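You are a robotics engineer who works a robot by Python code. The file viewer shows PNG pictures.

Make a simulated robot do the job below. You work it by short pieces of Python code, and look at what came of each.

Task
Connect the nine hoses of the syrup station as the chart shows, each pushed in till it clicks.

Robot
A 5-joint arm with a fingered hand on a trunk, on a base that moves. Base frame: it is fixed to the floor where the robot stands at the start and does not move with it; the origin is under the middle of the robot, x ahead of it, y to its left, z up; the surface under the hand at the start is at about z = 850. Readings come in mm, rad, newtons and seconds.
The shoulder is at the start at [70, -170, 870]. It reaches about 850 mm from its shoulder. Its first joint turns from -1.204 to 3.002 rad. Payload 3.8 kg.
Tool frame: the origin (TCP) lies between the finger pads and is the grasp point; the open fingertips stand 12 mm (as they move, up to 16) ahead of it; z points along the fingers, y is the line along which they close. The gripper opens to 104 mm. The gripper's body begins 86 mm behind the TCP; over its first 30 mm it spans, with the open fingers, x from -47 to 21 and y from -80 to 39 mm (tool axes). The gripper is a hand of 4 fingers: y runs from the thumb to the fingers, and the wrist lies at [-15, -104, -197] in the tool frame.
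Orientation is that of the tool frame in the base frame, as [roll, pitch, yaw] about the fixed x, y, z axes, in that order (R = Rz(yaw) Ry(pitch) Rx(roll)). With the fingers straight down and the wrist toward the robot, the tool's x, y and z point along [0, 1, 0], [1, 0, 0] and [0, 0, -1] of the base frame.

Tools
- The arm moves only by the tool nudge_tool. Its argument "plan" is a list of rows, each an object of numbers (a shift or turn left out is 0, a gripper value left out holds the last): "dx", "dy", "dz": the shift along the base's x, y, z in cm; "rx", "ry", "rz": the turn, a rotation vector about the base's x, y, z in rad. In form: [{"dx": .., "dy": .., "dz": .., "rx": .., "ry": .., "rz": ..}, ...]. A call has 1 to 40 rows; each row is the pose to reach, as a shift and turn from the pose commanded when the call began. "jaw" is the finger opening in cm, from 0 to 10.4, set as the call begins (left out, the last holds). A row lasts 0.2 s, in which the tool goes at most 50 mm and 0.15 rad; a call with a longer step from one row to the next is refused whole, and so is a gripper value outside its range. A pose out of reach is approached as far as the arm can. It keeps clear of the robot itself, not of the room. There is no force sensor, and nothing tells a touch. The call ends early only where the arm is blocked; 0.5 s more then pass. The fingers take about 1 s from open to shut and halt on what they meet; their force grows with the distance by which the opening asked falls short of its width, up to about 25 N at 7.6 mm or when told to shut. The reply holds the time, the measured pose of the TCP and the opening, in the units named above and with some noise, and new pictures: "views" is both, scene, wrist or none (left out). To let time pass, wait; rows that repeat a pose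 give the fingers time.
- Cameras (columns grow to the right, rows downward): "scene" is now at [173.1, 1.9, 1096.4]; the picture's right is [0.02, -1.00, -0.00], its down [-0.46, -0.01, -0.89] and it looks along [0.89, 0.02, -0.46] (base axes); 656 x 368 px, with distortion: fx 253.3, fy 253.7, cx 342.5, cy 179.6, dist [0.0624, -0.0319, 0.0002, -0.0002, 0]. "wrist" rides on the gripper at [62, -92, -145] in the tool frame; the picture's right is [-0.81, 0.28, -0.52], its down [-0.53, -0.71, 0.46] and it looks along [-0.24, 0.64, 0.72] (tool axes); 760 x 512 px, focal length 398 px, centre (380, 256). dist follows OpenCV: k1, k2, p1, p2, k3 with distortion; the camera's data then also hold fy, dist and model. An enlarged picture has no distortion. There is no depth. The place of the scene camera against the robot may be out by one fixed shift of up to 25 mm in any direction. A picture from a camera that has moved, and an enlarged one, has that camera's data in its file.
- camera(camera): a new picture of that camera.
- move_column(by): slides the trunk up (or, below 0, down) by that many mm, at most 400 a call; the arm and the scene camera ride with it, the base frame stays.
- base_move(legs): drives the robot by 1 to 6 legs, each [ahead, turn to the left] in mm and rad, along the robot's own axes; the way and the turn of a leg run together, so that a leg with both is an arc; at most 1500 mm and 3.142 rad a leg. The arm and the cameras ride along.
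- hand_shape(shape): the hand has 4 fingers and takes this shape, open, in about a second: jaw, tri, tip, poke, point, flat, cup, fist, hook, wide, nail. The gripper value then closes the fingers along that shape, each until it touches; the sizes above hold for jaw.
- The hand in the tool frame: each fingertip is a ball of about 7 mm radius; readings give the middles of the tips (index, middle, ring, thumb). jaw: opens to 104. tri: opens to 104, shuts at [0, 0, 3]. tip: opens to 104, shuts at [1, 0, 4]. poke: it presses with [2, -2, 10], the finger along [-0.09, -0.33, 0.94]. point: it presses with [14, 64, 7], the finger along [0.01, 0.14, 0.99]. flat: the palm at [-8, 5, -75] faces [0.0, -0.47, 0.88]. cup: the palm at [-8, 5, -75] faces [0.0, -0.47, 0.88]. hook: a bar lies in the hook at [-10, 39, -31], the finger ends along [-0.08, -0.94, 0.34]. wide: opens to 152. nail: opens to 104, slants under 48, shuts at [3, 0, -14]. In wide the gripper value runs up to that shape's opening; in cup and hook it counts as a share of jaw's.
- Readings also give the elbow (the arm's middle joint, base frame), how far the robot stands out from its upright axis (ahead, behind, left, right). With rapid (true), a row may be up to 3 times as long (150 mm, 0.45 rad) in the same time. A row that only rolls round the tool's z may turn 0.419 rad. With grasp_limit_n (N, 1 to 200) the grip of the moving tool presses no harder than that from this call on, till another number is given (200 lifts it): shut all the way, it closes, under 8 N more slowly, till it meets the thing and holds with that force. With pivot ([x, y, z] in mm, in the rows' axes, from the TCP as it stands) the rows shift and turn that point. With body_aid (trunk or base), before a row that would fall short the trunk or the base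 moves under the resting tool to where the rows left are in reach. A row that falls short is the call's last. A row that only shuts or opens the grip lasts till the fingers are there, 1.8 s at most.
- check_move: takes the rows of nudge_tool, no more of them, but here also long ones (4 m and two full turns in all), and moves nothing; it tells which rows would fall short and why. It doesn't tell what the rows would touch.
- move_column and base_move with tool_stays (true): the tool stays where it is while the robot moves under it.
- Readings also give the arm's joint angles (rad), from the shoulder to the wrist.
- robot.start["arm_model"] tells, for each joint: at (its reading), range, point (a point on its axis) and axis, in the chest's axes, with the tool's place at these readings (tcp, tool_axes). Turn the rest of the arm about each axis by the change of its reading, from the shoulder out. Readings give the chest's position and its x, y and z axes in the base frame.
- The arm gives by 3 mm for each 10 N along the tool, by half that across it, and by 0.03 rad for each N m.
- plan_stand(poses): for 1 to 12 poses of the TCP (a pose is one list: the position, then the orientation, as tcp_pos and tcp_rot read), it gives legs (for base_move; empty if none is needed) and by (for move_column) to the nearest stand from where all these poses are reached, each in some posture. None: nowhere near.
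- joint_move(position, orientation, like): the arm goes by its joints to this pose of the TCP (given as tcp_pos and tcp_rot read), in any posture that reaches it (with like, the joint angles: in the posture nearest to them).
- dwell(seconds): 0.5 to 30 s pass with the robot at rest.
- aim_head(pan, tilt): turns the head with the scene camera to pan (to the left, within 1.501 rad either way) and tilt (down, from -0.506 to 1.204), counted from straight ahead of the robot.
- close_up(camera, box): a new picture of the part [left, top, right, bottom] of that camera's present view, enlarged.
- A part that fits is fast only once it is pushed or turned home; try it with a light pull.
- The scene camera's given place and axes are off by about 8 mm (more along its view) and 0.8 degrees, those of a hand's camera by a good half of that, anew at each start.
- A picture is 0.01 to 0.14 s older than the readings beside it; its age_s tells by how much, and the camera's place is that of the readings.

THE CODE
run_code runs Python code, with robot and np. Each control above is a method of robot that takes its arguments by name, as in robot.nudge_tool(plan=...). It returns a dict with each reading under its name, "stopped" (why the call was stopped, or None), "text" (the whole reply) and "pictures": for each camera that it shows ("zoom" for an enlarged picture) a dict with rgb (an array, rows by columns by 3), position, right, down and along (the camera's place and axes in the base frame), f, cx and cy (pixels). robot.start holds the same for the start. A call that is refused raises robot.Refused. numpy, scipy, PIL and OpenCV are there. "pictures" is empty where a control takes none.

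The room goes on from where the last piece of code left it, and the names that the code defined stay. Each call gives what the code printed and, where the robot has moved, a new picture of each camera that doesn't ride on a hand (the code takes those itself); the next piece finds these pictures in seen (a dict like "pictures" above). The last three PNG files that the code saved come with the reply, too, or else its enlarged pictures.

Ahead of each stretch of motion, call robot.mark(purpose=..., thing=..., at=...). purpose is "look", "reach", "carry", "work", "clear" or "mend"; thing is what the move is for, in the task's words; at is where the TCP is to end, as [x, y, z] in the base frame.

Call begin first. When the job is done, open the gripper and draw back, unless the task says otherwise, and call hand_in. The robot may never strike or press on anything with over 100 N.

Request:
begin()

```text
The code runs in /workdir/runs/start0.
time_s: 0.0
tcp_pos: [596.7, -50.4, 1120.9]
tcp_rot: [-3.139, 0.0, 1.571]
finger_gap: 103.6
shape: jaw
fingertips: [[5.9, 57.8, 3.4], [-11.6, 58.4, 4.3], [-28.2, 59.2, 0.2], [-0.6, -58.4, 1.4]]
joint angles: [2.217, -0.171, 0.0, 0.367, 0.0, -1.937, 0.171]
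elbow: [321.6, -111.9, 1094.9]
trunk travel left (down, up): [-323.0, 617.0]
robot x, y, heading: [0.0, 1.7, -0.002]
stands out: [672.0, 272.0, 309.0, 309.0]
chest position: [0.9, 1.0, 869.6]
chest axes: [[1.0, 0.0, 0.0], [0.0, 1.0, 0.0001], [0.0, -0.0001, 1.0]]
head pan, tilt: [0.017, 0.475]
at 0 s; pictures: scene
```

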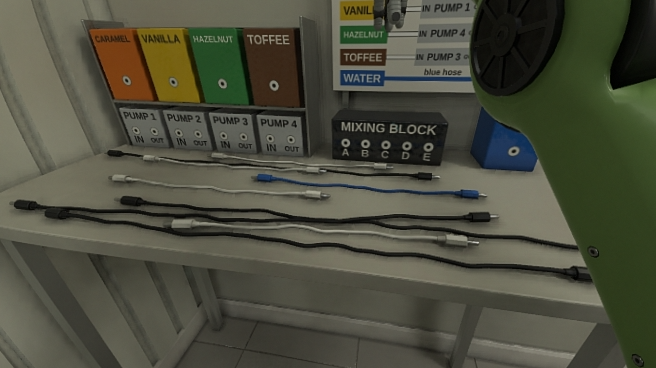

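```python
from PIL import Image
import json
print(robot.start.keys())
print(robot.start['arm_model'])
print({k:v for k,v in robot.start['pictures']['scene'].items() if k!='rgb'})
w=robot.camera(camera='wrist')
print(w['text'])
Image.fromarray(w['pictures']['wrist']['rgb']).save('w.png')
z=robot.close_up(camera='scene',box=[320,0,500,110])
Image.fromarray(z['pictures']['zoom']['rgb']).save('z1.png')
print(z['text'], z['pictures']['zoom']['rgb'].shape)
z=robot.close_up(camera='scene',box=[70,10,330,180])
Image.fromarray(z['pictures']['zoom']['rgb']).save('z2.png')
```

```text
dict_keys(['stopped', 'text', 'time_s', 'tcp_pos', 'tcp_rot', 'finger_gap', 'shape', 'fingertips', 'joint angles', 'elbow', 'trunk travel left (down, up)', 'robot x, y, heading', 'stands out', 'chest position', 'chest axes', 'head pan, tilt', 'pictures', 'arm_model'])
{'at': [2.21604, -0.17069, 0.0, 0.36687, 0.0, -1.93697, 0.17052], 'range': [[-1.15192, 2.96706], [-0.40143, 2.56563], [0.0, 0.0], [0.03491, 2.51327], [0.0, 0.0], [-2.00713, 2.00713], [-3.00197, 3.00197]], 'point': [[70.0, -100.3, 0.1], [70.0, -169.5, 0.1], [150.2, -152.2, 60.4], [319.5, -111.8, 225.0], [391.6, -95.6, 285.3], [491.7, -65.1, 447.2], [524.8, -65.1, 403.3]], 'axis': [[0.0, -1.0, 0.0001], [0.6014, -0.0001, -0.799], [0.0, 0.0, 0.0], [0.1357, -0.9855, 0.1022], [0.0, 0.0, 0.0], [0.1357, -0.9855, 0.1022], [0.6019, 0.0001, -0.7986]], 'slides': [False, False, False, False, False, False, False], 'tcp': [596.1, -50.1, 250.0], 'tool_axes': [[-0.0001, 1.0, 0.0], [1.0, 0.0001, 0.0001], [0.0001, 0.0, -1.0]]}
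{'position': array([ 173.1,    1.9, 1096.4]), 'right': array([ 1.710e-02, -9.999e-01, -1.000e-04]), 'down': array([-0.457 , -0.0077, -0.8894]), 'along': array([ 0.8893,  0.0153, -0.457 ]), 'f': 253.3, 'cx': 342.5, 'cy': 179.6, 'fy': 253.7, 'dist': array([ 0.0624, -0.0319,  0.0002, -0.0002,  0.    ]), 'model': 'radial', 'age_s': 0.101}
taken
3.48 times; it has an f, cx and cy of its own (373, 656, 3)
at 0 s; pictures: w.png, z1.png, z2.png
```

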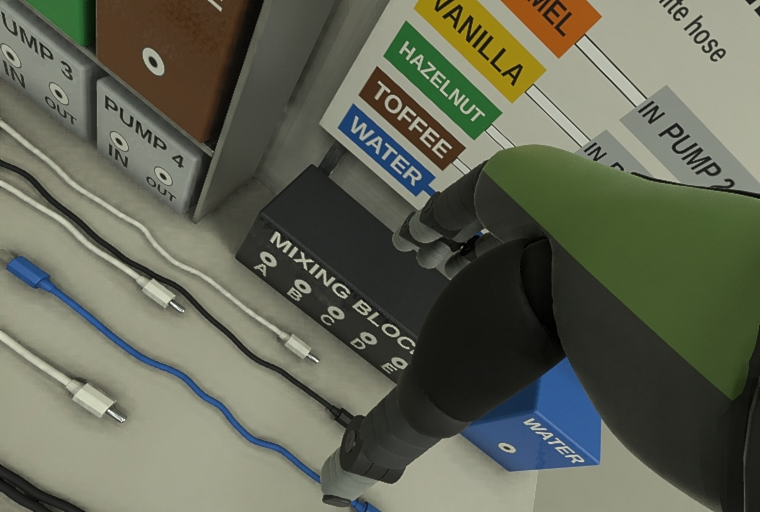

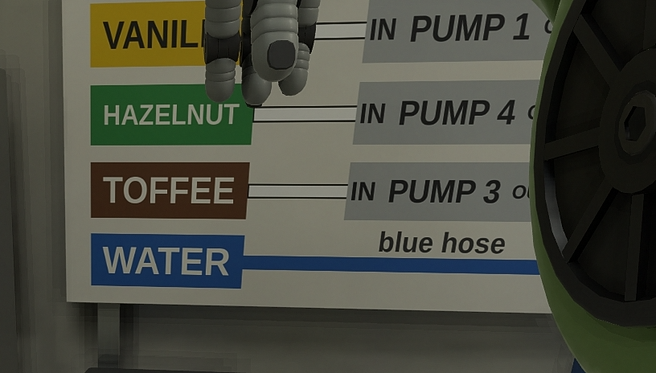

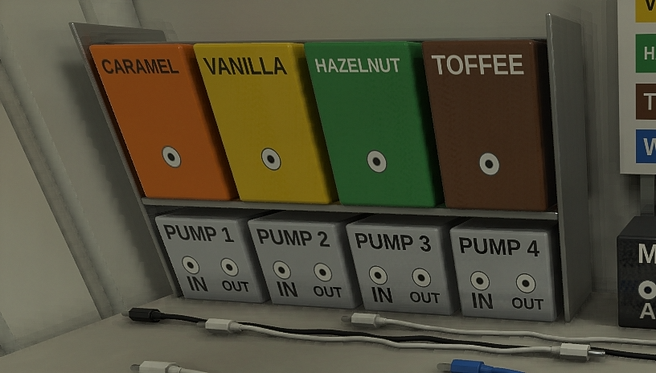

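```python
def zoom(box,name,cam='scene'):
    z=robot.close_up(camera=cam,box=box)
    p=z['pictures']['zoom']
    Image.fromarray(p['rgb']).save(name)
    return p
a=zoom([0,130,220,255],'z1.png')
b=zoom([190,130,410,255],'z2.png')
c=zoom([390,130,656,300],'z3.png')
print({k:v for k,v in a.items() if k!='rgb'})
print({k:v for k,v in w['pictures']['wrist'].items() if k!='rgb'})
```

```text
{'position': array([ 173.1,    1.9, 1096.4]), 'right': array([ 1.710e-02, -9.999e-01, -1.000e-04]), 'down': array([-0.457 , -0.0077, -0.8894]), 'along': array([ 0.8893,  0.0153, -0.457 ]), 'f': 753.4, 'cx': 1014.3, 'cy': 148.3, 'age_s': 0.101}
{'position': array([ 504.4,   11.1, 1265.5]), 'right': array([ 0.2747, -0.8115,  0.5156]), 'down': array([-0.7141, -0.5313, -0.4558]), 'along': array([ 0.6439, -0.243 , -0.7255]), 'f': 397.6, 'cx': 380.0, 'cy': 256.0, 'age_s': 0.117}
at 0 s; pictures: z1.png, z2.png, z3.png
```

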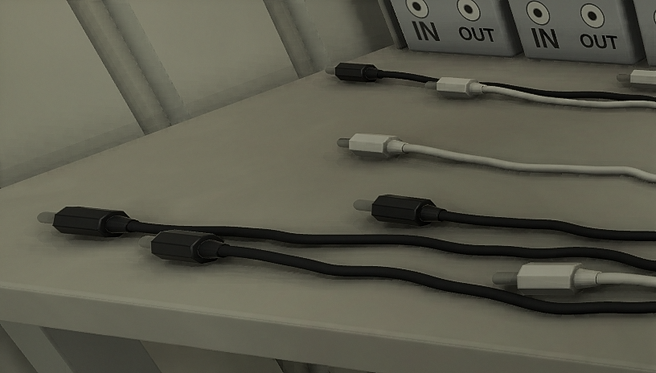

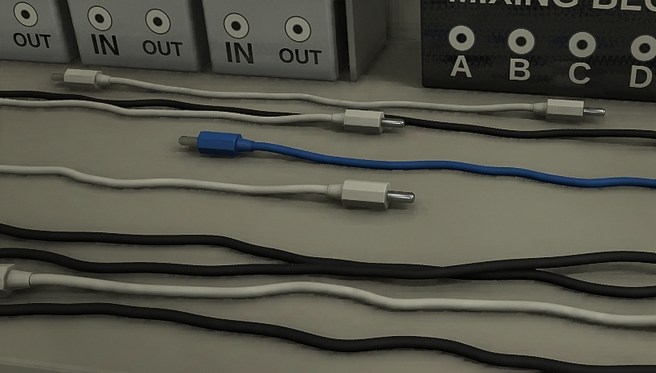

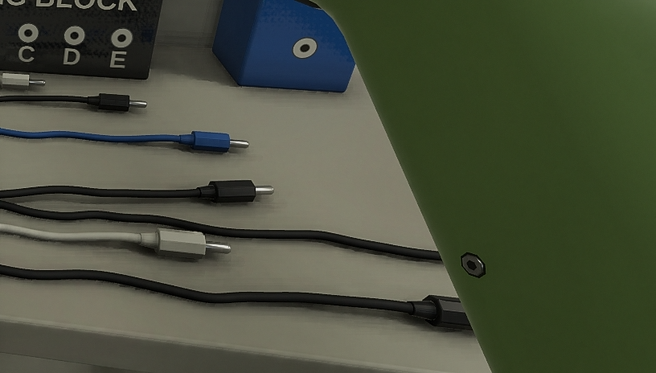

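```python
import cv2
from scipy.spatial.transform import Rotation as Ro
np.set_printoptions(precision=3,suppress=True,linewidth=160)
def ray(p,u,v):
    f=p['f']; fy=p.get('fy',f)
    if 'dist' in p:
        K=np.array([[f,0,p['cx']],[0,fy,p['cy']],[0,0,1.]])
        xy=cv2.undistortPointsIter(np.array([[[u,v]]],float),K,np.array(p['dist']),None,None,(3,100,1e-9))[0,0]
    else: xy=np.array([(u-p['cx'])/f,(v-p['cy'])/fy])
    d=np.array(p['along'])+xy[0]*np.array(p['right'])+xy[1]*np.array(p['down'])
    return np.array(p['position'],float),d/np.linalg.norm(d)
def onz(p,u,v,z):
    o,d=ray(p,u,v); return o+d*(z-o[2])/d[2]
def onx(p,u,v,x):
    o,d=ray(p,u,v); return o+d*(x-o[0])/d[0]
def proj(p,X):
    X=np.array(X,float)-p['position']
    x,y,z=X@p['right'],X@p['down'],X@p['along']
    x/=z;y/=z
    if 'dist' in p:
        k1,k2,p1,p2,k3=p['dist']; r2=x*x+y*y; s=1+k1*r2+k2*r2*r2+k3*r2**3
        x,y=x*s+2*p1*x*y+p2*(r2+2*x*x),y*s+p1*(r2+2*y*y)+2*p2*x*y
    return np.array([p['cx']+p['f']*x,p['cy']+p.get('fy',p['f'])*y])
def tri(obs):
    A=np.zeros((3,3));b=np.zeros(3)
    rs=[ray(*o) for o in obs]
    for o,d in rs:
        M=np.eye(3)-np.outer(d,d);A+=M;b+=M@o
    X=np.linalg.solve(A,b)
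    return X,[float(np.linalg.norm(np.cross(X-o,d))) for o,d in rs]
S0=robot.start['pictures']['scene']; W0=w['pictures']['wrist']
for n,(p,u,v) in dict(k1=(a,357,73),w1=(a,458,88),w2=(a,370,145),k2=(a,397,209),k3=(a,80,222),k4=(a,175,246),w3=(a,546,276),w4=(b,80,78),w4r=(b,565,108),w1r=(b,362,122),bl=(b,215,143),w2r=(b,364,195),k1r=(c,113,102),br=(c,210,142),k2r=(c,233,191),w3r=(c,180,242),k4r=(c,450,311)).items():
    print(n,onz(p,u,v,857))
print('pump base',onz(a,412,52,850),onz(b,338,80,850),'mix',onz(b,422,86,850),onz(c,147,78,850),'water',onz(c,240,87,850),onz(c,343,93,850))
print('table edge',onz(S0,0,227,850),onz(S0,595,306,850), onz(S0,0,192,850), onz(S0,118,146,850))
print(tri([(b,461,37),(W0,267,259)]),tri([(c,122,37),(W0,399,364)]),tri([(c,304,47),(W0,507,448)]))
print(tri([(b,297,28),(W0,164,175)]),tri([(b,236,27),(W0,119,141)]),tri([(b,364,195),(W0,92,400)]),tri([(b,565,108),(W0,297,346)]))
print(tri([(S0,274.5,86.5),(W0,153,62)]))
```

```text
k1 [771.605 579.829 857.   ]
w1 [739.885 469.992 857.   ]
w2 [636.385 461.887 857.   ]
k2 [552.856 379.609 857.   ]
k3 [535.532 554.109 857.   ]
k4 [512.39  473.904 857.   ]
w3 [488.738 252.262 857.   ]
w4 [762.292 323.954 857.   ]
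w4r [707.695 -75.647 857.   ]
w1r [679.947  76.924 857.   ]
bl [643.949 175.23  857.   ]
w2r [574.995  62.846 857.   ]
k1r [ 657.566 -162.778  857.   ]
br [ 583.396 -223.714  857.   ]
k2r [ 513.178 -210.862  857.   ]
w3r [ 456.593 -151.553  857.   ]
k4r [ 401.947 -278.351  857.   ]
pump base [843.624 587.43  850.   ] [778.711 110.018 850.   ] mix [766.551  37.282 850.   ] [ 730.589 -219.734  850.   ] water [ 709.131 -308.926  850.   ] [ 696.317 -406.758  850.   ]
table edge [483.09  539.197 850.   ] [ 363.206 -263.857  850.   ] [589.581 669.415 850.   ] [844.953 633.24  850.   ]
(array([735.931,   4.433, 903.816]), [0.09837522681714876, 0.09837522681714718]) (array([ 707.275, -176.868,  904.273]), [1.20129382624293, 1.2012938262429238]) (array([ 683.791, -342.817,  903.342]), [1.5281826510294283, 1.5281826510294059])
(array([759.06 , 134.701, 902.404]), [1.7687620318968664, 1.768762031896867]) (array([767.024, 186.549, 900.257]), [1.5947864244842835, 1.5947864244842982]) (array([563.55 ,  60.319, 863.774]), [0.7878828525987366, 0.7878828525987482]) (array([685.266, -71.911, 866.973]), [0.48696626096959456, 0.4869662609696662])
(array([ 760.729,  159.377, 1020.995]), [1.114228795294214, 1.1142287952942733])
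at 0 s; pictures: none, as the robot has not moved
```

```python
z1=zoom([30,360,157,445],'z1.png','wrist')
z2=zoom([240,230,367,315],'z2.png','wrist')
z3=zoom([400,205,510,267],'z3.png')
print(z1['f'],z2['f'],z3['f'],z1['rgb'].shape)
```

```text
2379.1 2379.1 1532.8 (512, 760, 3)
at 0 s; pictures: z1.png, z2.png, z3.png
```

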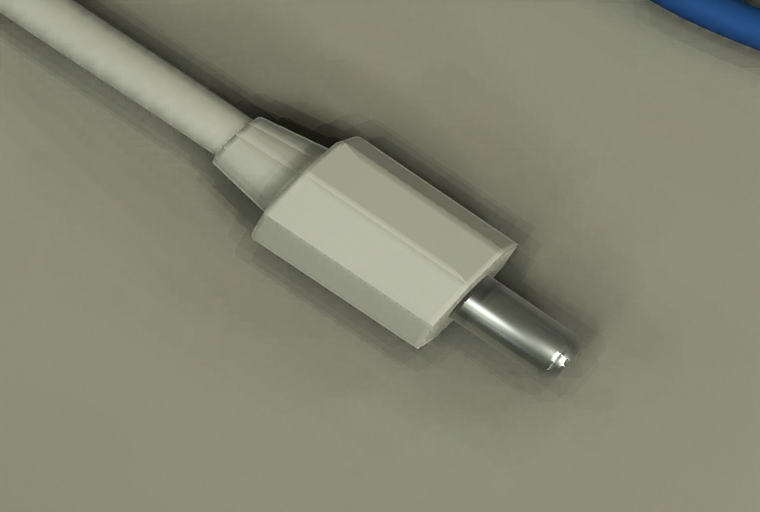

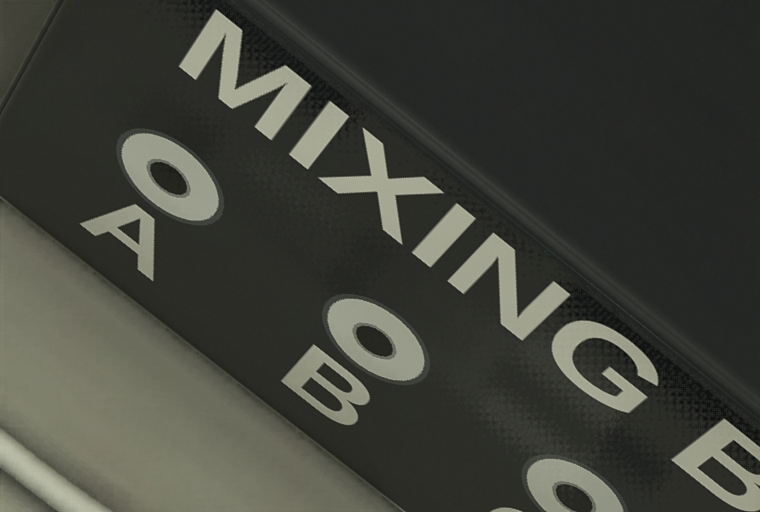

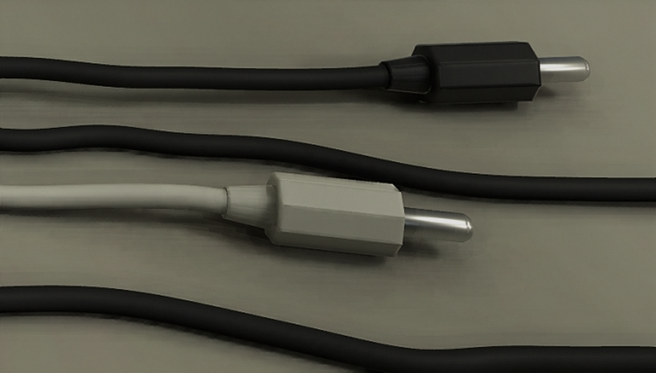

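```python
for n,(u,v) in dict(rear=(300,187),front=(471,294),tip=(573,362),boot=(236,140),e1=(518,243),e2=(418,347),e3=(358,138),e4=(252,236),p1=(532,303),p2=(497,349),h1=(150,60),h2=(120,95)).items():
    print(n,onz(z1,u,v,864))
for n,(u,v) in dict(rear=(272,210),front=(402,219),tip=(473,228),boot=(226,201),rear2=(418,73),front2=(538,71),tip2=(591,68)).items():
    print(n,onz(z3,u,v,864))
am=robot.start['arm_model']
AT=np.array(am['at']);RNG=np.array(am['range']);PT=np.array(am['point']);AX=np.array(am['axis'])
ACT=[0,1,3,5,6]
T0=np.eye(4);T0[:3,:3]=np.array(am['tool_axes']).T;T0[:3,3]=am['tcp']
def rotm(a,t):
    a=a/np.linalg.norm(a);K=np.array([[0,-a[2],a[1]],[a[2],0,-a[0]],[-a[1],a[0],0]])
    return np.eye(3)+np.sin(t)*K+(1-np.cos(t))*K@K
def fk(q,full=False):
    R=np.eye(3);t=np.zeros(3);pts=[];axs=[]
    for k,i in enumerate(ACT):
        pts.append(R@PT[i]+t);axs.append(R@AX[i])
        Ri=rotm(AX[i],q[k]-AT[i]);ti=PT[i]-Ri@PT[i]
        t=R@ti+t;R=R@Ri
    Rt=R@T0[:3,:3];p=R@T0[:3,3]+t
    if full:return p,Rt,np.array(pts),np.array(axs)
    return p,Rt
print(fk(AT[ACT],True))
print(fk(np.zeros(5),True))
for rows in ([{'dx':-10,'dz':-15}],[{'dy':10}],[{'rz':0.5}],[{'rx':0.5}],[{'dy':-10}]):
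    print(rows,robot.check_move(plan=rows)['text'])
```

```text
rear [565.856  70.802 864.   ]
front [562.703  45.236 864.   ]
tip [560.341  29.349 864.   ]
boot [567.739  80.762 864.   ]
e1 [570.401  44.277 864.   ]
e2 [554.772  46.623 864.   ]
e3 [573.829  69.007 864.   ]
e4 [558.605  71.577 864.   ]
p1 [564.648  38.171 864.   ]
p2 [558.163  38.35  864.   ]
h1 [572.001  95.417 864.   ]
h2 [566.963  95.306 864.   ]
rear [ 448.314 -132.945  864.   ]
front [ 445.743 -161.269  864.   ]
tip [ 442.987 -175.935  864.   ]
boot [ 451.254 -123.442  864.   ]
rear2 [ 502.437 -188.68   864.   ]
front2 [ 503.854 -220.127  864.   ]
tip2 [ 505.43  -234.549  864.   ]
(array([596.1, -50.1, 250. ]), array([[-0.,  1.,  0.],
       [ 1.,  0.,  0.],
       [ 0.,  0., -1.]]), array([[  70. , -100.3,    0.1],
       [  70. , -169.5,    0.1],
       [ 319.5, -111.8,  225. ],
       [ 491.7,  -65.1,  447.2],
       [ 524.8,  -65.1,  403.3]]), array([[ 0.   , -1.   ,  0.   ],
       [ 0.601, -0.   , -0.799],
       [ 0.136, -0.986,  0.102],
       [ 0.136, -0.986,  0.102],
       [ 0.602,  0.   , -0.799]]))
(array([  34.644, -154.665, -843.157]), array([[ 0.   ,  0.799, -0.602],
       [ 1.   , -0.   , -0.   ],
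       [-0.   , -0.602, -0.799]]), array([[  70.   , -100.3  ,    0.1  ],
       [  69.994, -169.5  ,    0.111],
       [  99.637, -169.53 , -339.419],
       [  69.974, -169.624, -622.839],
       [  69.98 , -169.637, -677.819]]), array([[ 0., -1.,  0.],
       [-1., -0.,  0.],
       [-0., -1.,  0.],
       [-0., -1.,  0.],
       [-0., -0., -1.]]))
[{'dx': -10, 'dz': -15}] would fall short: row 1 (row 1: joint 4 at its end (1 is at the shoulder); short by 176.0 mm and 0.0 rad; no clear posture reaches the last pose from here; with body_aid the robot looks for a place from which the rows are in reach)
fingertips at the last pose, as now bent (base frame): [[554.0, -44.0, 967.0], [555.0, -61.0, 966.0], [555.0, -78.0, 970.0], [437.0, -50.0, 968.0]]
[{'dy': 10}] would fall short: row 1 (row 1: the arm is stretched; short by 76.0 mm and 0.0 rad; no clear posture reaches the last pose from here; it does with the tool turned by [0.367, -0.367, 0.0] rad about the base axes; with body_aid the robot looks for a place from which the rows are in reach)
fingertips at the last pose, as now bent (base frame): [[654.0, 56.0, 1117.0], [655.0, 39.0, 1116.0], [655.0, 22.0, 1120.0], [537.0, 50.0, 1118.0]]
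[{'rz': 0.5}] would fall short: row 1 (row 1: the arm is stretched; short by 1.0 mm and 0.471 rad; no clear posture reaches the last pose from here; with body_aid the robot looks for a place from which the rows are in reach)
fingertips at the last pose, as now bent (base frame): [[644.0, -17.0, 1117.0], [653.0, -32.0, 1116.0], [661.0, -46.0, 1120.0], [544.0, -79.0, 1118.0]]
[{'rx': 0.5}] would fall short: row 1 (row 1: joint 4 at its end (1 is at the shoulder); short by 1.0 mm and 0.489 rad; no clear posture reaches the last pose from here; with body_aid the robot looks for a place from which the rows are in reach)
fingertips at the last pose, as now bent (base frame): [[654.0, -44.0, 1120.0], [655.0, -58.0, 1111.0], [655.0, -75.0, 1107.0], [537.0, -49.0, 1118.0]]
[{'dy': -10}] would fall short: row 1 (row 1: joint 4 at its end (1 is at the shoulder); short by 30.0 mm and 0.0 rad; the last pose is in reach with the trunk moved by 450.0 mm; with body_aid the robot looks for a place from which the rows are in reach)
fingertips at the last pose, as now bent (base frame): [[654.0, -144.0, 1117.0], [655.0, -161.0, 1116.0], [655.0, -178.0, 1120.0], [537.0, -150.0, 1118.0]]
at 0 s; pictures: scene
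```

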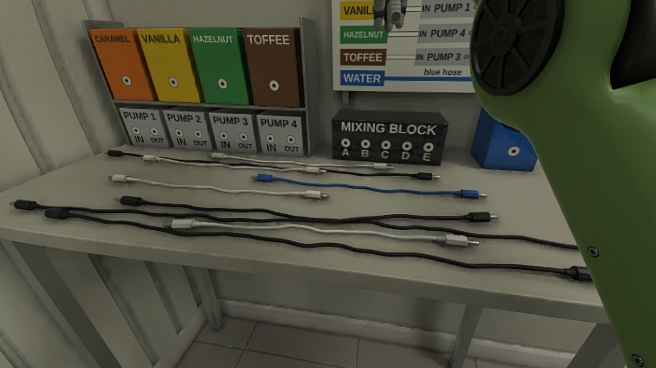

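```python
from scipy.optimize import least_squares, brentq
p0,R0_,pts0,ax0=fk(np.zeros(5),True)
SH=pts0[1].copy(); WT=R0_.T@(pts0[3]-p0); AT_=R0_.T@ax0[4]
print('wrist in tool',WT,'roll axis',AT_)
U0=pts0[2]-SH; F0=pts0[3]-pts0[2]
L1=np.hypot(U0[0],U0[2]);L2=np.hypot(F0[0],F0[2])
a1=np.arctan2(U0[0],-U0[2]);a2=np.arctan2(F0[0],-F0[2])
print(L1,L2,a1,a2)
QLO=RNG[ACT,0];QHI=RNG[ACT,1]
def ik(p,R):
    """chest-frame pose -> list of (q, g): g = angle by which roll axis leaves arm plane"""
    wv=p+R@WT-SH; r=np.linalg.norm(wv)
    c=(r*r-L1*L1-L2*L2)/(2*L1*L2)
    if abs(c)>1:return []
    q4=np.arccos(c)+a1-a2
    fx=L1*np.sin(a1)+L2*np.sin(a2+q4); fd=L1*np.cos(a1)+L2*np.cos(a2+q4)
    s=-wv[1]/fd
    if abs(s)>1:return []
    out=[]
    for q2 in (np.arcsin(s),np.pi-np.arcsin(s)):
        q1=np.arctan2(wv[0],-wv[2])-np.arctan2(fx,fd*np.cos(q2))
        q1=(q1+2)%(2*np.pi)-2
        Rr=rotm(np.array([0,-1.,0]),q1)@rotm(np.array([-1.,0,0]),q2)
        a=Rr.T@(R@AT_)
        g=np.arcsin(a[1])
        q6=np.arctan2(a[0],-a[2])-q4; q6=(q6+np.pi)%(2*np.pi)-np.pi
        Rr=Rr@rotm(np.array([0,-1.,0]),q4+q6)
        M=Rr.T@R@R0_.T
        q7=-np.arctan2(M[1,0]-M[0,1],M[0,0]+M[1,1])
        out.append((np.array([q1,q2,q4,q6,q7]),g))
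    return out
def margin(q): return np.min(np.minimum(q-QLO,QHI-q))
print(ik(*fk(AT[ACT])),AT[ACT])
DN=np.array([0,0,-1.])
def graspR(d,s,th,roll=0.):
    d=np.array(d,float);d/=np.linalg.norm(d)
    dn=DN-d*(DN@d);dn/=np.linalg.norm(dn)
    z=np.sin(th)*d+np.cos(th)*dn; x=s*(np.cos(th)*d-np.sin(th)*dn)
    R=np.array([x,np.cross(z,x),z]).T
    return rotm(d,roll)@R
# parallel stance: chest x=+Y, chest y=-X
def roots(fun,lo,hi,n=41):
    xs=np.linspace(lo,hi,n);res=[]
    for br in (0,1):
        def f(x):
            o=fun(x)
            return o[br][1] if o else np.nan
        v=[f(x) for x in xs]
        for i in range(n-1):
            if v[i]*v[i+1]<0:
                try:x=brentq(f,xs[i],xs[i+1],xtol=1e-5)
                except Exception: continue
                o=fun(x)
                if o and abs(o[br][1])<1e-3 and margin(o[br][0])>0.05: res.append((x,o[br][0]))
    return res
for name,d,s in (('pickA',[1,0,0],1),('pickB',[-1,0,0],-1)):
  for lat in (250,370,490):
    print(name,lat)
    for fw in range(-300,701,100):
        r=roots(lambda h: ik(SH+np.array([fw,-lat,-h]),graspR(d,s,0.7)),100,650)
        for h,q in r: print('   fw',fw,'h',round(h),q)
```

```text
wrist in tool [ -14.988 -104.381 -197.211] roll axis [0.    0.602 0.799]
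340.82187300352854 284.9676491511735 0.08708406201951607 -0.10428205360265327
[(array([ 2.216, -0.171,  0.367, -1.937,  0.17 ]), np.float64(-2.0728056050467407e-05)), (array([-0.587,  3.312,  0.367,  1.537, -2.981]), np.float64(-0.05647837744162971))] [ 2.216 -0.171  0.367 -1.937  0.171]
pickA 250
   fw 300 h 322 [-0.728  1.384  2.411 -1.5    2.907]
   fw 400 h 303 [-0.104  0.827  2.195 -1.582  2.129]
pickA 370
   fw 400 h 418 [-0.215  0.891  1.668 -0.982  2.235]
   fw 500 h 384 [ 0.199  0.71   1.434 -1.04   1.889]
pickA 490
   fw -200 h 362 [ 2.892  2.228  1.13  -1.838 -0.871]
pickB 250
   fw -100 h 510 [-0.963  0.663  2.044 -1.835  1.731]
pickB 370
   fw -200 h 609 [-0.897  0.655  1.33  -1.173  1.69 ]
   fw -100 h 620 [-0.665  0.646  1.31  -1.338  1.549]
   fw 0 h 600 [-0.46   0.66   1.34  -1.53   1.425]
   fw 100 h 544 [-0.253  0.696  1.41  -1.763  1.29 ]
pickB 490
   fw -100 h 644 [-0.26   0.694  0.499 -0.846  1.295]
   fw 0 h 617 [-0.145  0.725  0.662 -1.096  1.214]
   fw 100 h 558 [-0.01   0.774  0.834 -1.367  1.11 ]
   fw 200 h 435 [ 0.179  0.869  1.055 -1.718  0.942]
at 0 s; pictures: none, as the robot has not moved
```

```python
def ikv(P,R):
    """vectorised branch-0/1 ik for positions P (N,3) relative to shoulder, fixed R. returns q (2,N,5), g (2,N)"""
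    wv=P+R@WT; r=np.linalg.norm(wv,axis=1)
    with np.errstate(invalid='ignore'):
        q4=np.arccos((r*r-L1*L1-L2*L2)/(2*L1*L2))+a1-a2
        fx=L1*np.sin(a1)+L2*np.sin(a2+q4); fd=L1*np.cos(a1)+L2*np.cos(a2+q4)
        s2=np.arcsin(-wv[:,1]/fd)
    Q=[];G=[]
    a=R@AT_; xt=R@R0_.T@np.array([0,1.,0])
    for q2 in (s2,np.pi-s2):
        q1=np.arctan2(wv[:,0],-wv[:,2])-np.arctan2(fx,fd*np.cos(q2)); q1=(q1+2)%(2*np.pi)-2
        c1,s1,c2,s2_=np.cos(q1),np.sin(q1),np.cos(q2),np.sin(q2)
        ex=np.stack([c1,0*c1,s1],1); dn0=np.stack([s1,0*c1,-c1],1)
        dn=dn0*c2[:,None]+np.array([0,-1.,0])*s2_[:,None]
        ey=np.cross(ex,dn)
        g=np.arcsin(np.clip(ey@a,-1,1))
        q6=(np.arctan2(ex@a,dn@a)-q4+np.pi)%(2*np.pi)-np.pi
        t=q4+q6; fxx=ex*np.cos(t)[:,None]-dn*np.sin(t)[:,None]
        q7=np.arctan2(fxx@xt,ey@xt)
        Q.append(np.stack([q1,q2,q4,q6,q7],1));G.append(g)
    return np.array(Q),np.array(G)
Rt=graspR([1,0,0],1,0.7);print(ikv(np.array([[500,-370,-384.]]),Rt))
import matplotlib; matplotlib.use('Agg'); import matplotlib.pyplot as plt
```

```text
(array([[[ 0.199,  0.709,  1.433, -1.039,  1.889]],

       [[-1.382,  2.432,  1.433, -0.642, -2.18 ]]]), array([[-0.001],
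       [ 0.204]]))
Traceback (most recent call last):
  File "code7", line 24, in <module>
    import matplotlib; matplotlib.use('Agg'); import matplotlib.pyplot as plt
    ^^^^^^^^^^^^^^^^^
ModuleNotFoundError: No module named 'matplotlib'
at 0 s; pictures: none, as the robot has not moved
```

```python
def fmap(Rs,hs=np.arange(150,621,10),fws=np.arange(-300,801,100),lats=np.arange(-200,701,100),mm=0.1):
    F,Lt,H=np.meshgrid(fws,lats,hs,indexing='ij')
    P=np.stack([F.ravel(),-Lt.ravel(),-H.ravel()],1).astype(float)
    ok=np.zeros(F.shape,bool)
    for R in Rs:
        Q,G=ikv(P,R)
        for b in (0,1):
            m=np.min(np.minimum(Q[b]-QLO,QHI-Q[b]),1)
            ok|=((np.abs(G[b])<0.02)&(m>mm)&(Q[b][:,2]>0.4)).reshape(F.shape)
    print('lat\\fw '+' '.join('%5d'%f for f in fws))
    for j,l in enumerate(lats):
        if not ok[:,j].any():continue
        print('%5d  '%l+' '.join(('%2d-%2d'%(hs[ok[i,j]].min()//10,hs[ok[i,j]].max()//10) if ok[i,j].any() else '    .') for i in range(len(fws))))
for hd in (90,60,30):
    al=np.radians(90-hd)
    d=np.array([np.cos(al),np.sin(al),0]); n=np.array([d[1],-d[0],0])
    ths=np.radians(np.arange(28,51,2))
    print('heading',hd,'pickA');fmap([graspR(d,1,t) for t in ths])
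    print('pickB');fmap([graspR(-d,-1,t) for t in ths])
    rs=np.radians(np.arange(-40,41,2))
    print('insA');fmap([graspR(n,1,0.65,r) for r in rs])
    print('insB');fmap([graspR(n,-1,0.65,r) for r in rs])
```

```text
heading 90 pickA
lat\fw  -300  -200  -100     0   100   200   300   400   500   600   700   800
  300      .     .     .     .     .     . 38-44 29-41 24-30     .     .     .
  400      .     .     .     .     .     . 42-53 33-52 35-44 15-30     .     .
  500      . 32-33     .     .     . 50-62 42-60 33-54     . 15-26     .     .
  600      . 15-37 38-45     . 50-53 43-50 37-41 26-27     .     .     .     .
pickB
lat\fw  -300  -200  -100     0   100   200   300   400   500   600   700   800
  300      . 54-55 54-57 54-58 53-55     .     .     .     .     .     .     .
  400  58-60 61-62 60-62 57-62 50-62 47-54     .     .     .     .     .     .
  500      . 61-61 60-62 56-62 48-62 36-54 28-32     .     .     .     .     .
  600      .     .     .     . 40-44 16-43     .     .     .     .     .     .
insA
lat\fw  -300  -200  -100     0   100   200   300   400   500   600   700   800
  300      . 52-57 55-60 53-61 55-60 52-57 47-52     .     .     .     .     .
  400  58-62 61-62 60-62     .     .     . 59-62     .     .     .     .     .
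  500  57-58 58-61     . 48-48 47-47     .     . 27-27     .     .     .     .
  600      . 46-46     . 35-44 33-48 29-44 18-40 16-30     .     .     .     .
  700      .     .     . 18-30 15-27 16-20     .     .     .     .     .     .
insB
lat\fw  -300  -200  -100     0   100   200   300   400   500   600   700   800
  200      .     .     .     . 44-45 40-42 33-36 20-24     .     .     .     .
  300      .     .     . 53-56 48-61 45-60 36-56 25-49 15-39 15-21     .     .
  400      .     .     . 56-62 52-62 47-62 41-62 31-62 15-55 15-43 15-25     .
  500  36-41 59-62 58-62 55-62 51-62 47-62 41-59 31-53 15-44     .     .     .
  600  15-37 24-51 45-54 50-55 47-54 42-51 37-46 24-38     .     .     .     .
  700      .     . 16-20 21-37 35-35 29-31 16-21     .     .     .     .     .
heading 60 pickA
lat\fw  -300  -200  -100     0   100   200   300   400   500   600   700   800
  100      .     .     .     .     .     .     . 28-33 19-35 15-34 15-24     .
  200      .     .     .     .     .     . 38-41 29-52 20-62 40-55 15-41     .
  300      .     .     .     .     .     . 47-62 35-47 32-32 15-24     .     .
  400      . 46-51 49-54     .     . 59-62 46-53 36-38     . 15-19     .     .
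  500      . 35-37 38-43     . 54-56 49-51 42-42 30-32     .     .     .     .
  600      .     . 19-27 17-18     . 34-38 27-30     .     .     .     .     .
pickB
lat\fw  -300  -200  -100     0   100   200   300   400   500   600   700   800
  300      .     .     .     . 44-47 42-44     .     .     .     .     .     .
  400      .     .     . 47-52 44-55 39-53 34-45     .     .     .     .     .
  500      .     .     . 51-59 48-60 40-57 24-49     .     .     .     .     .
  600  49-49     . 51-58 51-58 48-56 39-52 15-43     .     .     .     .     .
  700  15-15     .     .     .     . 15-30     .     .     .     .     .     .
insA
lat\fw  -300  -200  -100     0   100   200   300   400   500   600   700   800
  200      .     .     .     .     . 42-43     .     .     .     .     .     .
  300      .     .     .     . 47-52 57-58     . 38-39 29-40     .     .     .
  400      .     .     . 49-55     .     . 41-50 33-62 22-53     .     .     .
  500  54-54     . 51-62 56-57 40-42 37-62 32-60 30-52 15-39     .     .     .
  600  16-49 48-54 49-50 39-59 33-58 22-54 15-46 15-35     .     .     .     .
  700  35-36     . 41-45 42-45 27-42 16-35     .     .     .     .     .     .
insB
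lat\fw  -300  -200  -100     0   100   200   300   400   500   600   700   800
 -100      . 61-62     .     .     .     . 59-62 52-62 41-56     .     .     .
    0      . 51-60 54-62 54-62 49-62 36-62 33-62 28-62 15-62 15-57 15-46 15-27
  100      .     .     .     .     .     . 40-40 28-62 21-62 15-58 15-44     .
  200      .     .     .     .     . 42-50 35-62 27-62 15-62 15-53 15-31     .
  300      .     .     .     . 49-58 48-62 41-62 34-62 18-57 15-43     .     .
  400      .     .     .     . 53-62 49-60 43-54 35-45 18-30 15-16     .     .
  500      .     . 60-62 56-60 52-56 48-51 42-44 31-34 15-22     .     .     .
  600      .     . 28-51 47-50 44-46 38-41 26-34 15-20     .     .     .     .
heading 30 pickA
lat\fw  -300  -200  -100     0   100   200   300   400   500   600   700   800
 -200      .     .     .     .     .     .     . 59-62 50-62 33-55 15-42     .
 -100      .     .     .     .     . 53-62 41-62 29-62 15-62 15-58 15-44     .
    0  60-60     .     . 61-62 53-62 40-49     .     .     .     .     .     .
  100      . 61-62 61-62 57-62 55-62 50-54 36-41 26-27     .     .     .     .
  200      . 52-61 56-62 58-62 56-62 52-55 44-45 33-33     .     .     .     .
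  300      .     . 52-62 55-62 54-60 51-54 44-45 33-34 15-25     .     .     .
  400      .     .     . 50-56 48-55 45-50 38-42 30-30 15-18     .     .     .
  500      .     .     .     . 40-45 31-40     . 15-19     .     .     .     .
pickB
lat\fw  -300  -200  -100     0   100   200   300   400   500   600   700   800
  300      .     .     .     .     . 35-43 31-42 26-34     .     .     .     .
  400      .     .     .     .     . 38-50 31-52 15-47 20-27     .     .     .
  500  42-43     .     .     .     . 42-61 37-60 15-53 15-35     .     .     .
  600  15-33 50-50     . 57-57 48-58 43-55 39-50 15-38     .     .     .     .
  700      . 16-37     . 41-45 38-46     .     .     .     .     .     .     .
insA
lat\fw  -300  -200  -100     0   100   200   300   400   500   600   700   800
  200      .     .     .     .     . 42-45 38-62 35-62 30-61 19-49     .     .
  300      .     .     .     .     . 48-62 35-62 32-62 28-60 16-49     .     .
  400  34-42     .     .     .     . 56-62 29-62 23-62 15-54 15-38     .     .
  500  15-41 56-56     .     . 52-62 47-62 24-61 15-54 15-43     .     .     .
  600  15-24 15-47     . 45-57 46-58 36-56 20-51 15-42     .     .     .     .
  700      . 15-34     . 39-45 41-46 27-42 15-35     .     .     .     .     .
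insB
lat\fw  -300  -200  -100     0   100   200   300   400   500   600   700   800
 -200      .     .     .     .     .     .     .     .     . 51-55 28-39     .
 -100      .     .     .     .     .     . 59-62 50-62 17-62 15-57 15-40     .
    0      .     .     . 62-62 48-62 36-62 30-62 30-62 25-62 15-57 15-39     .
  100      .     .     . 62-62 48-62 43-62 37-62 23-62 32-62 16-55 15-33     .
  200  62-62     .     . 50-62 50-62 47-62 38-45 32-36 15-62 46-51     .     .
  300  57-57 61-62 47-62 48-62 49-60 47-52 42-45 33-38 15-32     .     .     .
  400      . 54-62 50-62 46-62 44-56 40-51 35-44 23-37 15-29     .     .     .
  500      .     . 51-58 49-57 38-52 31-47 15-41 15-33 15-17     .     .     .
  600      .     .     . 47-48 38-44 35-35 23-28     .     .     .     .     .
at 0 s; pictures: none, as the robot has not moved
```

```python
robot.mark(purpose='look',thing='free room beside the syrup station',at=[597,-50,1121])
r=robot.aim_head(pan=1.1,tilt=0.75)
print(r['text'])
S1=r['pictures']['scene']
print({k:v for k,v in S1.items() if k!='rgb'})
```

```text
time_s: 1.7
tcp_pos: [596.8, -50.4, 1120.8]
tcp_rot: [-3.139, 0.0, 1.571]
finger_gap: 103.6
shape: jaw
fingertips: [[5.9, 57.8, 3.4], [-11.6, 58.4, 4.3], [-28.2, 59.2, 0.2], [-0.6, -58.4, 1.4]]
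joint angles: [2.217, -0.171, 0.0, 0.367, 0.0, -1.937, 0.171]
elbow: [321.6, -111.9, 1094.9]
trunk travel left (down, up): [-323.0, 617.0]
robot x, y, heading: [0.0, 1.7, -0.002]
stands out: [672.0, 272.0, 309.0, 309.0]
chest position: [0.9, 1.0, 869.6]
chest axes: [[1.0, 0.0, 0.0], [0.0, 1.0, 0.0001], [0.0, -0.0001, 1.0]]
head pan, tilt: [1.098, 0.75]
{'position': array([  99.6,   96.7, 1064.1]), 'right': array([ 0.89 , -0.455, -0.   ]), 'down': array([-0.31 , -0.608, -0.731]), 'along': array([ 0.333,  0.651, -0.682]), 'f': 253.3, 'cx': 342.5, 'cy': 179.6, 'fy': 253.7, 'dist': array([ 0.062, -0.032,  0.   , -0.   ,  0.   ]), 'model': 'radial', 'age_s': 0.114}
at 2 s; pictures: scene
```

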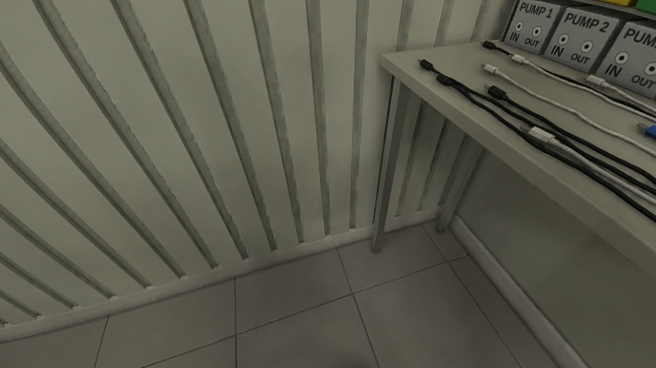

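```python
PSI=-0.148
def Rz(a):return rotm(np.array([0,0,1.]),a)
def tb(p):return Rz(-PSI)@np.array(p,float)
def bs(p):return Rz(PSI)@np.array(p,float)
for u,v in ((0,343),(110,316),(235,277),(335,248),(420,223),(376,252),(441,232),(455,233),(580,365)):print((u,v),tb(onz(S1,u,v,0)))
for u,v in ((381,56),(655,215),(475,41),(500,125)):print((u,v),tb(onz(S1,u,v,857)))
for u,v in ((0,227),(595,306),(300,265)):print((u,v),tb(onz(S0,u,v,857)))
z1=zoom([410,0,656,140],'z1.png')
z2=zoom([380,30,560,131],'z2.png')
```

```text
(0, 343) [-1041.582   755.022     0.   ]
(110, 316) [-640.51   750.271    0.   ]
(235, 277) [-187.462  756.419    0.   ]
(335, 248) [261.905 750.785   0.   ]
(420, 223) [722.889 751.886   0.   ]
(376, 252) [438.166 669.519   0.   ]
(441, 232) [792.121 670.882   0.   ]
(455, 233) [854.005 644.508   0.   ]
(580, 365) [919.792  58.357   0.   ]
(381, 56) [384.503 708.692 857.   ]
(655, 215) [441.151 168.612 857.   ]
(475, 41) [674.573 730.348 857.   ]
(500, 125) [420.228 359.413 857.   ]
(0, 227) [391.839 588.144 857.   ]
(595, 306) [ 391.689 -200.743  857.   ]
(300, 265) [393.043 118.02  857.   ]
at 2 s; pictures: z1.png, z2.png
```

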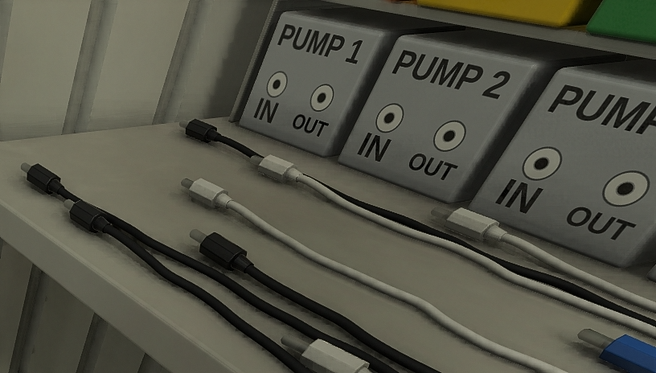

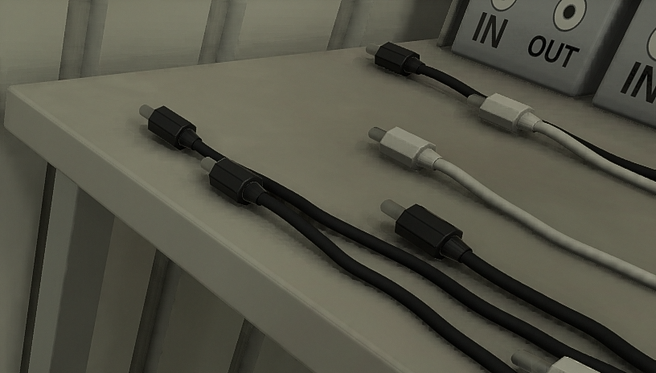

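```python
robot.mark(purpose='look',thing='chart and hoses',at=[597,-50,1521])
r=robot.move_column(by=400)
r=robot.aim_head(pan=-0.05,tilt=0.8)
print(r['text'])
S2=r['pictures']['scene']
print({k:v for k,v in S2.items() if k!='rgb'})
```

```text
time_s: 8.4
tcp_pos: [596.9, -51.4, 1518.9]
tcp_rot: [-3.139, 0.0, 1.571]
finger_gap: 103.6
shape: jaw
fingertips: [[5.9, 57.8, 3.4], [-11.6, 58.4, 4.3], [-28.2, 59.2, 0.2], [-0.6, -58.4, 1.4]]
joint angles: [2.218, -0.169, 0.0, 0.363, 0.0, -1.936, 0.169]
elbow: [321.2, -113.1, 1493.5]
trunk travel left (down, up): [-723.0, 217.0]
robot x, y, heading: [0.0, 1.7, -0.002]
stands out: [672.0, 272.0, 309.0, 309.0]
chest position: [-0.4, 0.0, 1270.3]
chest axes: [[1.0, 0.0, -0.0001], [0.0, 1.0, 0.0001], [0.0001, -0.0001, 1.0]]
head pan, tilt: [-0.049, 0.801]
{'position': array([ 155.3,   -5.3, 1458.4]), 'right': array([-0.048, -0.999, -0.   ]), 'down': array([-0.717,  0.035, -0.696]), 'along': array([ 0.696, -0.034, -0.718]), 'f': 253.3, 'cx': 342.5, 'cy': 179.6, 'fy': 253.7, 'dist': array([ 0.062, -0.032,  0.   , -0.   ,  0.   ]), 'model': 'radial', 'age_s': 0.099}
at 8 s; pictures: scene
```

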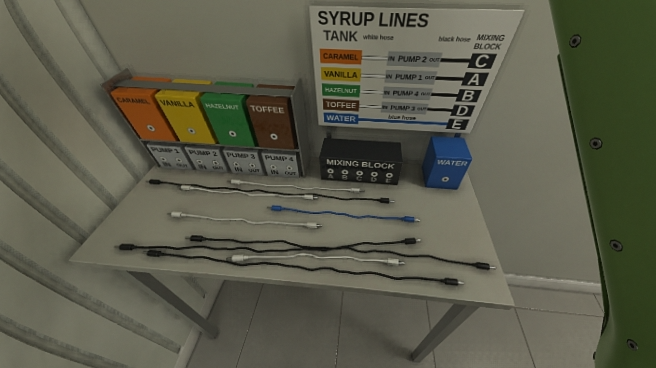

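```python
z1=zoom([295,0,535,140],'z1.png')
Z2a=zoom([100,160,330,290],'z2.png')
Z2b=zoom([280,165,510,295],'z3.png')
```

```text
at 8 s; pictures: z1.png, z2.png, z3.png
```

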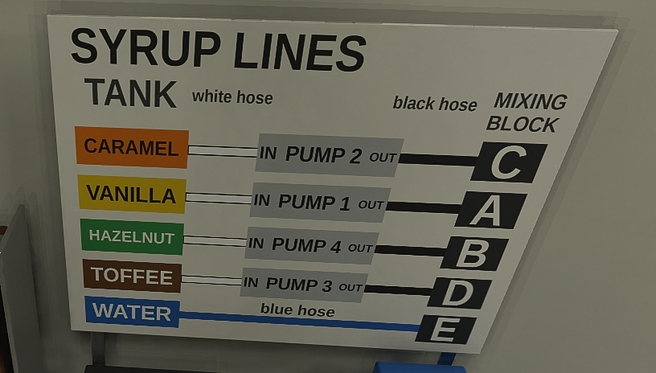

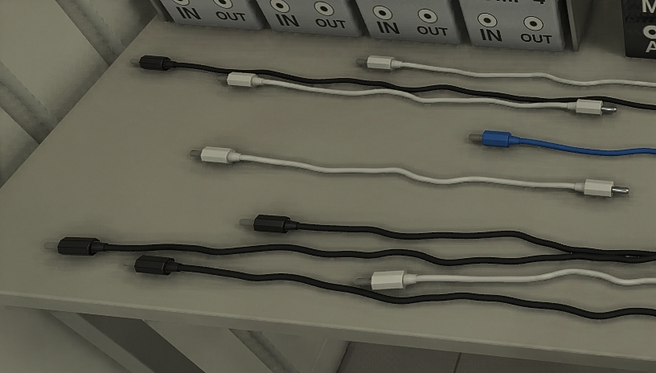

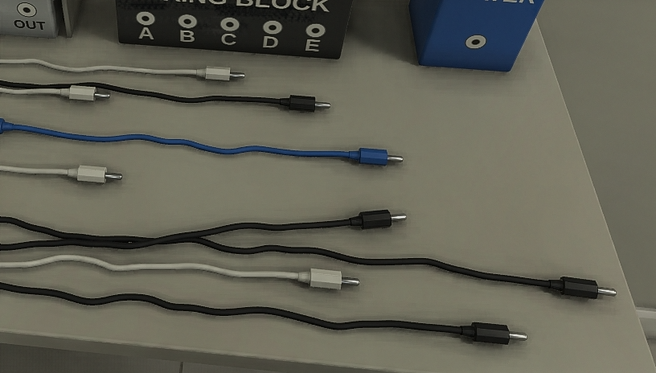

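```python
z1=zoom([270,220,380,282],'z1.png')
Z2c=zoom([130,100,305,185],'z2.png')
Z2d=zoom([310,140,480,205],'z3.png')
W2=robot.camera(camera='wrist')['pictures']['wrist']
PL={}
for n,(p,u,v) in dict(k1L=(Z2a,155,63),w1L=(Z2a,240,80),w4L=(Z2a,380,63),w1R=(Z2a,590,107),bL=(Z2a,496,139),w2L=(Z2a,215,155),w2R=(Z2a,598,188),k2L=(Z2a,272,223),k3L=(Z2a,77,246),k4L=(Z2a,154,265),w3L=(Z2a,387,280),
   w4R=(Z2b,218,74),k1R=(Z2b,302,103),bR=(Z2b,373,157),k3R=(Z2b,375,219),w3R=(Z2b,325,279),k2R=(Z2b,578,287),k4R=(Z2b,490,333)).items():
    PL[n]=tb(onz(p,u,v,864));print(n,PL[n])
print(tri([(Z2a,598,188),(b,364,195)]),tri([(Z2b,325,279),(c,180,242)]),tri([(Z2a,77,246),(a,80,222)]),tri([(Z2b,218,74),(b,565,108)]))
```

```text
k1L [659.134 665.949 864.   ]
w1L [644.103 558.048 864.   ]
w4L [684.107 415.753 864.   ]
w1R [644.095 169.978 864.   ]
bL [592.723 256.916 864.   ]
w2L [545.292 530.176 864.   ]
w2R [544.687 142.91  864.   ]
k2L [476.883 435.569 864.   ]
k3L [436.774 598.873 864.   ]
k4L [425.988 518.525 864.   ]
w3L [432.66  308.164 864.   ]
w4R [685.3   29.72 864.  ]
k1R [653.515 -60.247 864.   ]
bR [ 591.654 -128.461  864.   ]
k3R [ 522.233 -124.615  864.   ]
w3R [458.87  -76.907 864.   ]
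k2R [ 473.008 -291.401  864.   ]
k4R [ 425.076 -209.077  864.   ]
(array([557.531,  60.426, 867.387]), [0.2261056259804748, 0.2261056259804504]) (array([ 438.541, -141.799,  872.237]), [0.0159296980957102, 0.015929698095714255]) (array([515.6  , 522.371, 870.611]), [0.7521555386441472, 0.7521555386442215]) (array([675.657, -70.918, 871.355]), [0.08108525834752073, 0.08108525834751193])
at 8 s; pictures: z1.png, z2.png, z3.png
```

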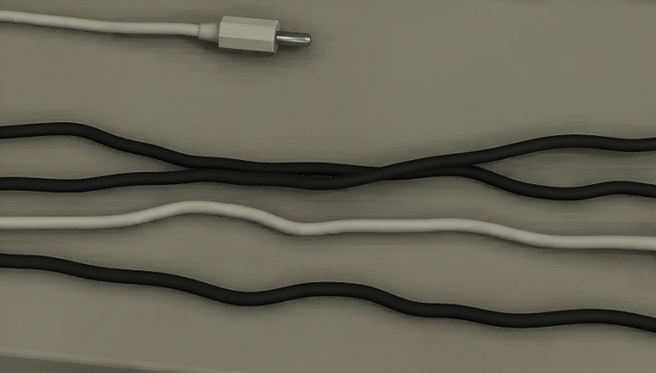

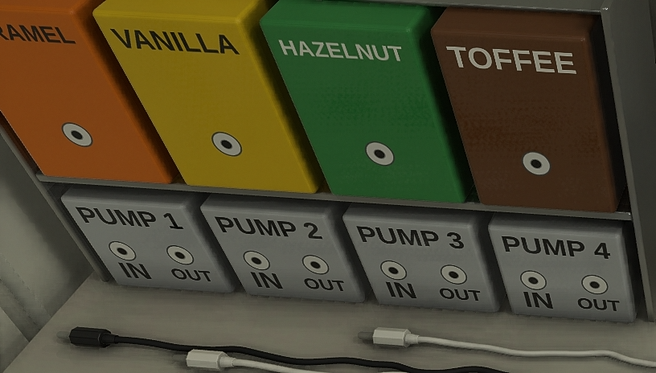

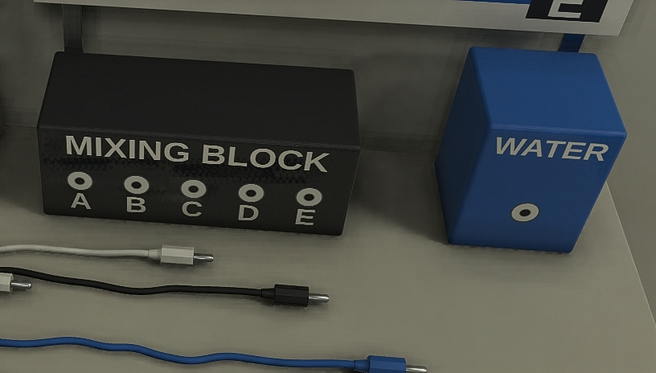

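```python
robot.mark(purpose='reach',thing='first hose plug',at=[597,-51,1519])
r=robot.hand_shape(shape='tip')
print(r['text'])
W3=robot.camera(camera='wrist')['pictures']['wrist']
Image.fromarray(W3['rgb']).save('w.png')
```

```text
time_s: 9.3
tcp_pos: [596.8, -51.4, 1518.9]
tcp_rot: [-3.139, 0.0, 1.571]
finger_gap: 103.5
shape: tip
fingertips: [[-0.4, 57.8, 2.6], [-9.6, -2.8, -45.3], [-25.2, -6.8, -50.8], [-0.6, -58.4, 1.4]]
joint angles: [2.218, -0.169, 0.0, 0.363, 0.0, -1.936, 0.169]
elbow: [321.2, -113.1, 1493.5]
trunk travel left (down, up): [-723.0, 217.0]
robot x, y, heading: [0.0, 1.7, -0.002]
stands out: [663.0, 272.0, 309.0, 309.0]
chest position: [-0.5, 0.0, 1270.3]
chest axes: [[1.0, 0.0, 0.0], [0.0, 1.0, 0.0001], [0.0, -0.0001, 1.0]]
head pan, tilt: [-0.049, 0.801]
at 9 s; pictures: scene, w.png
```

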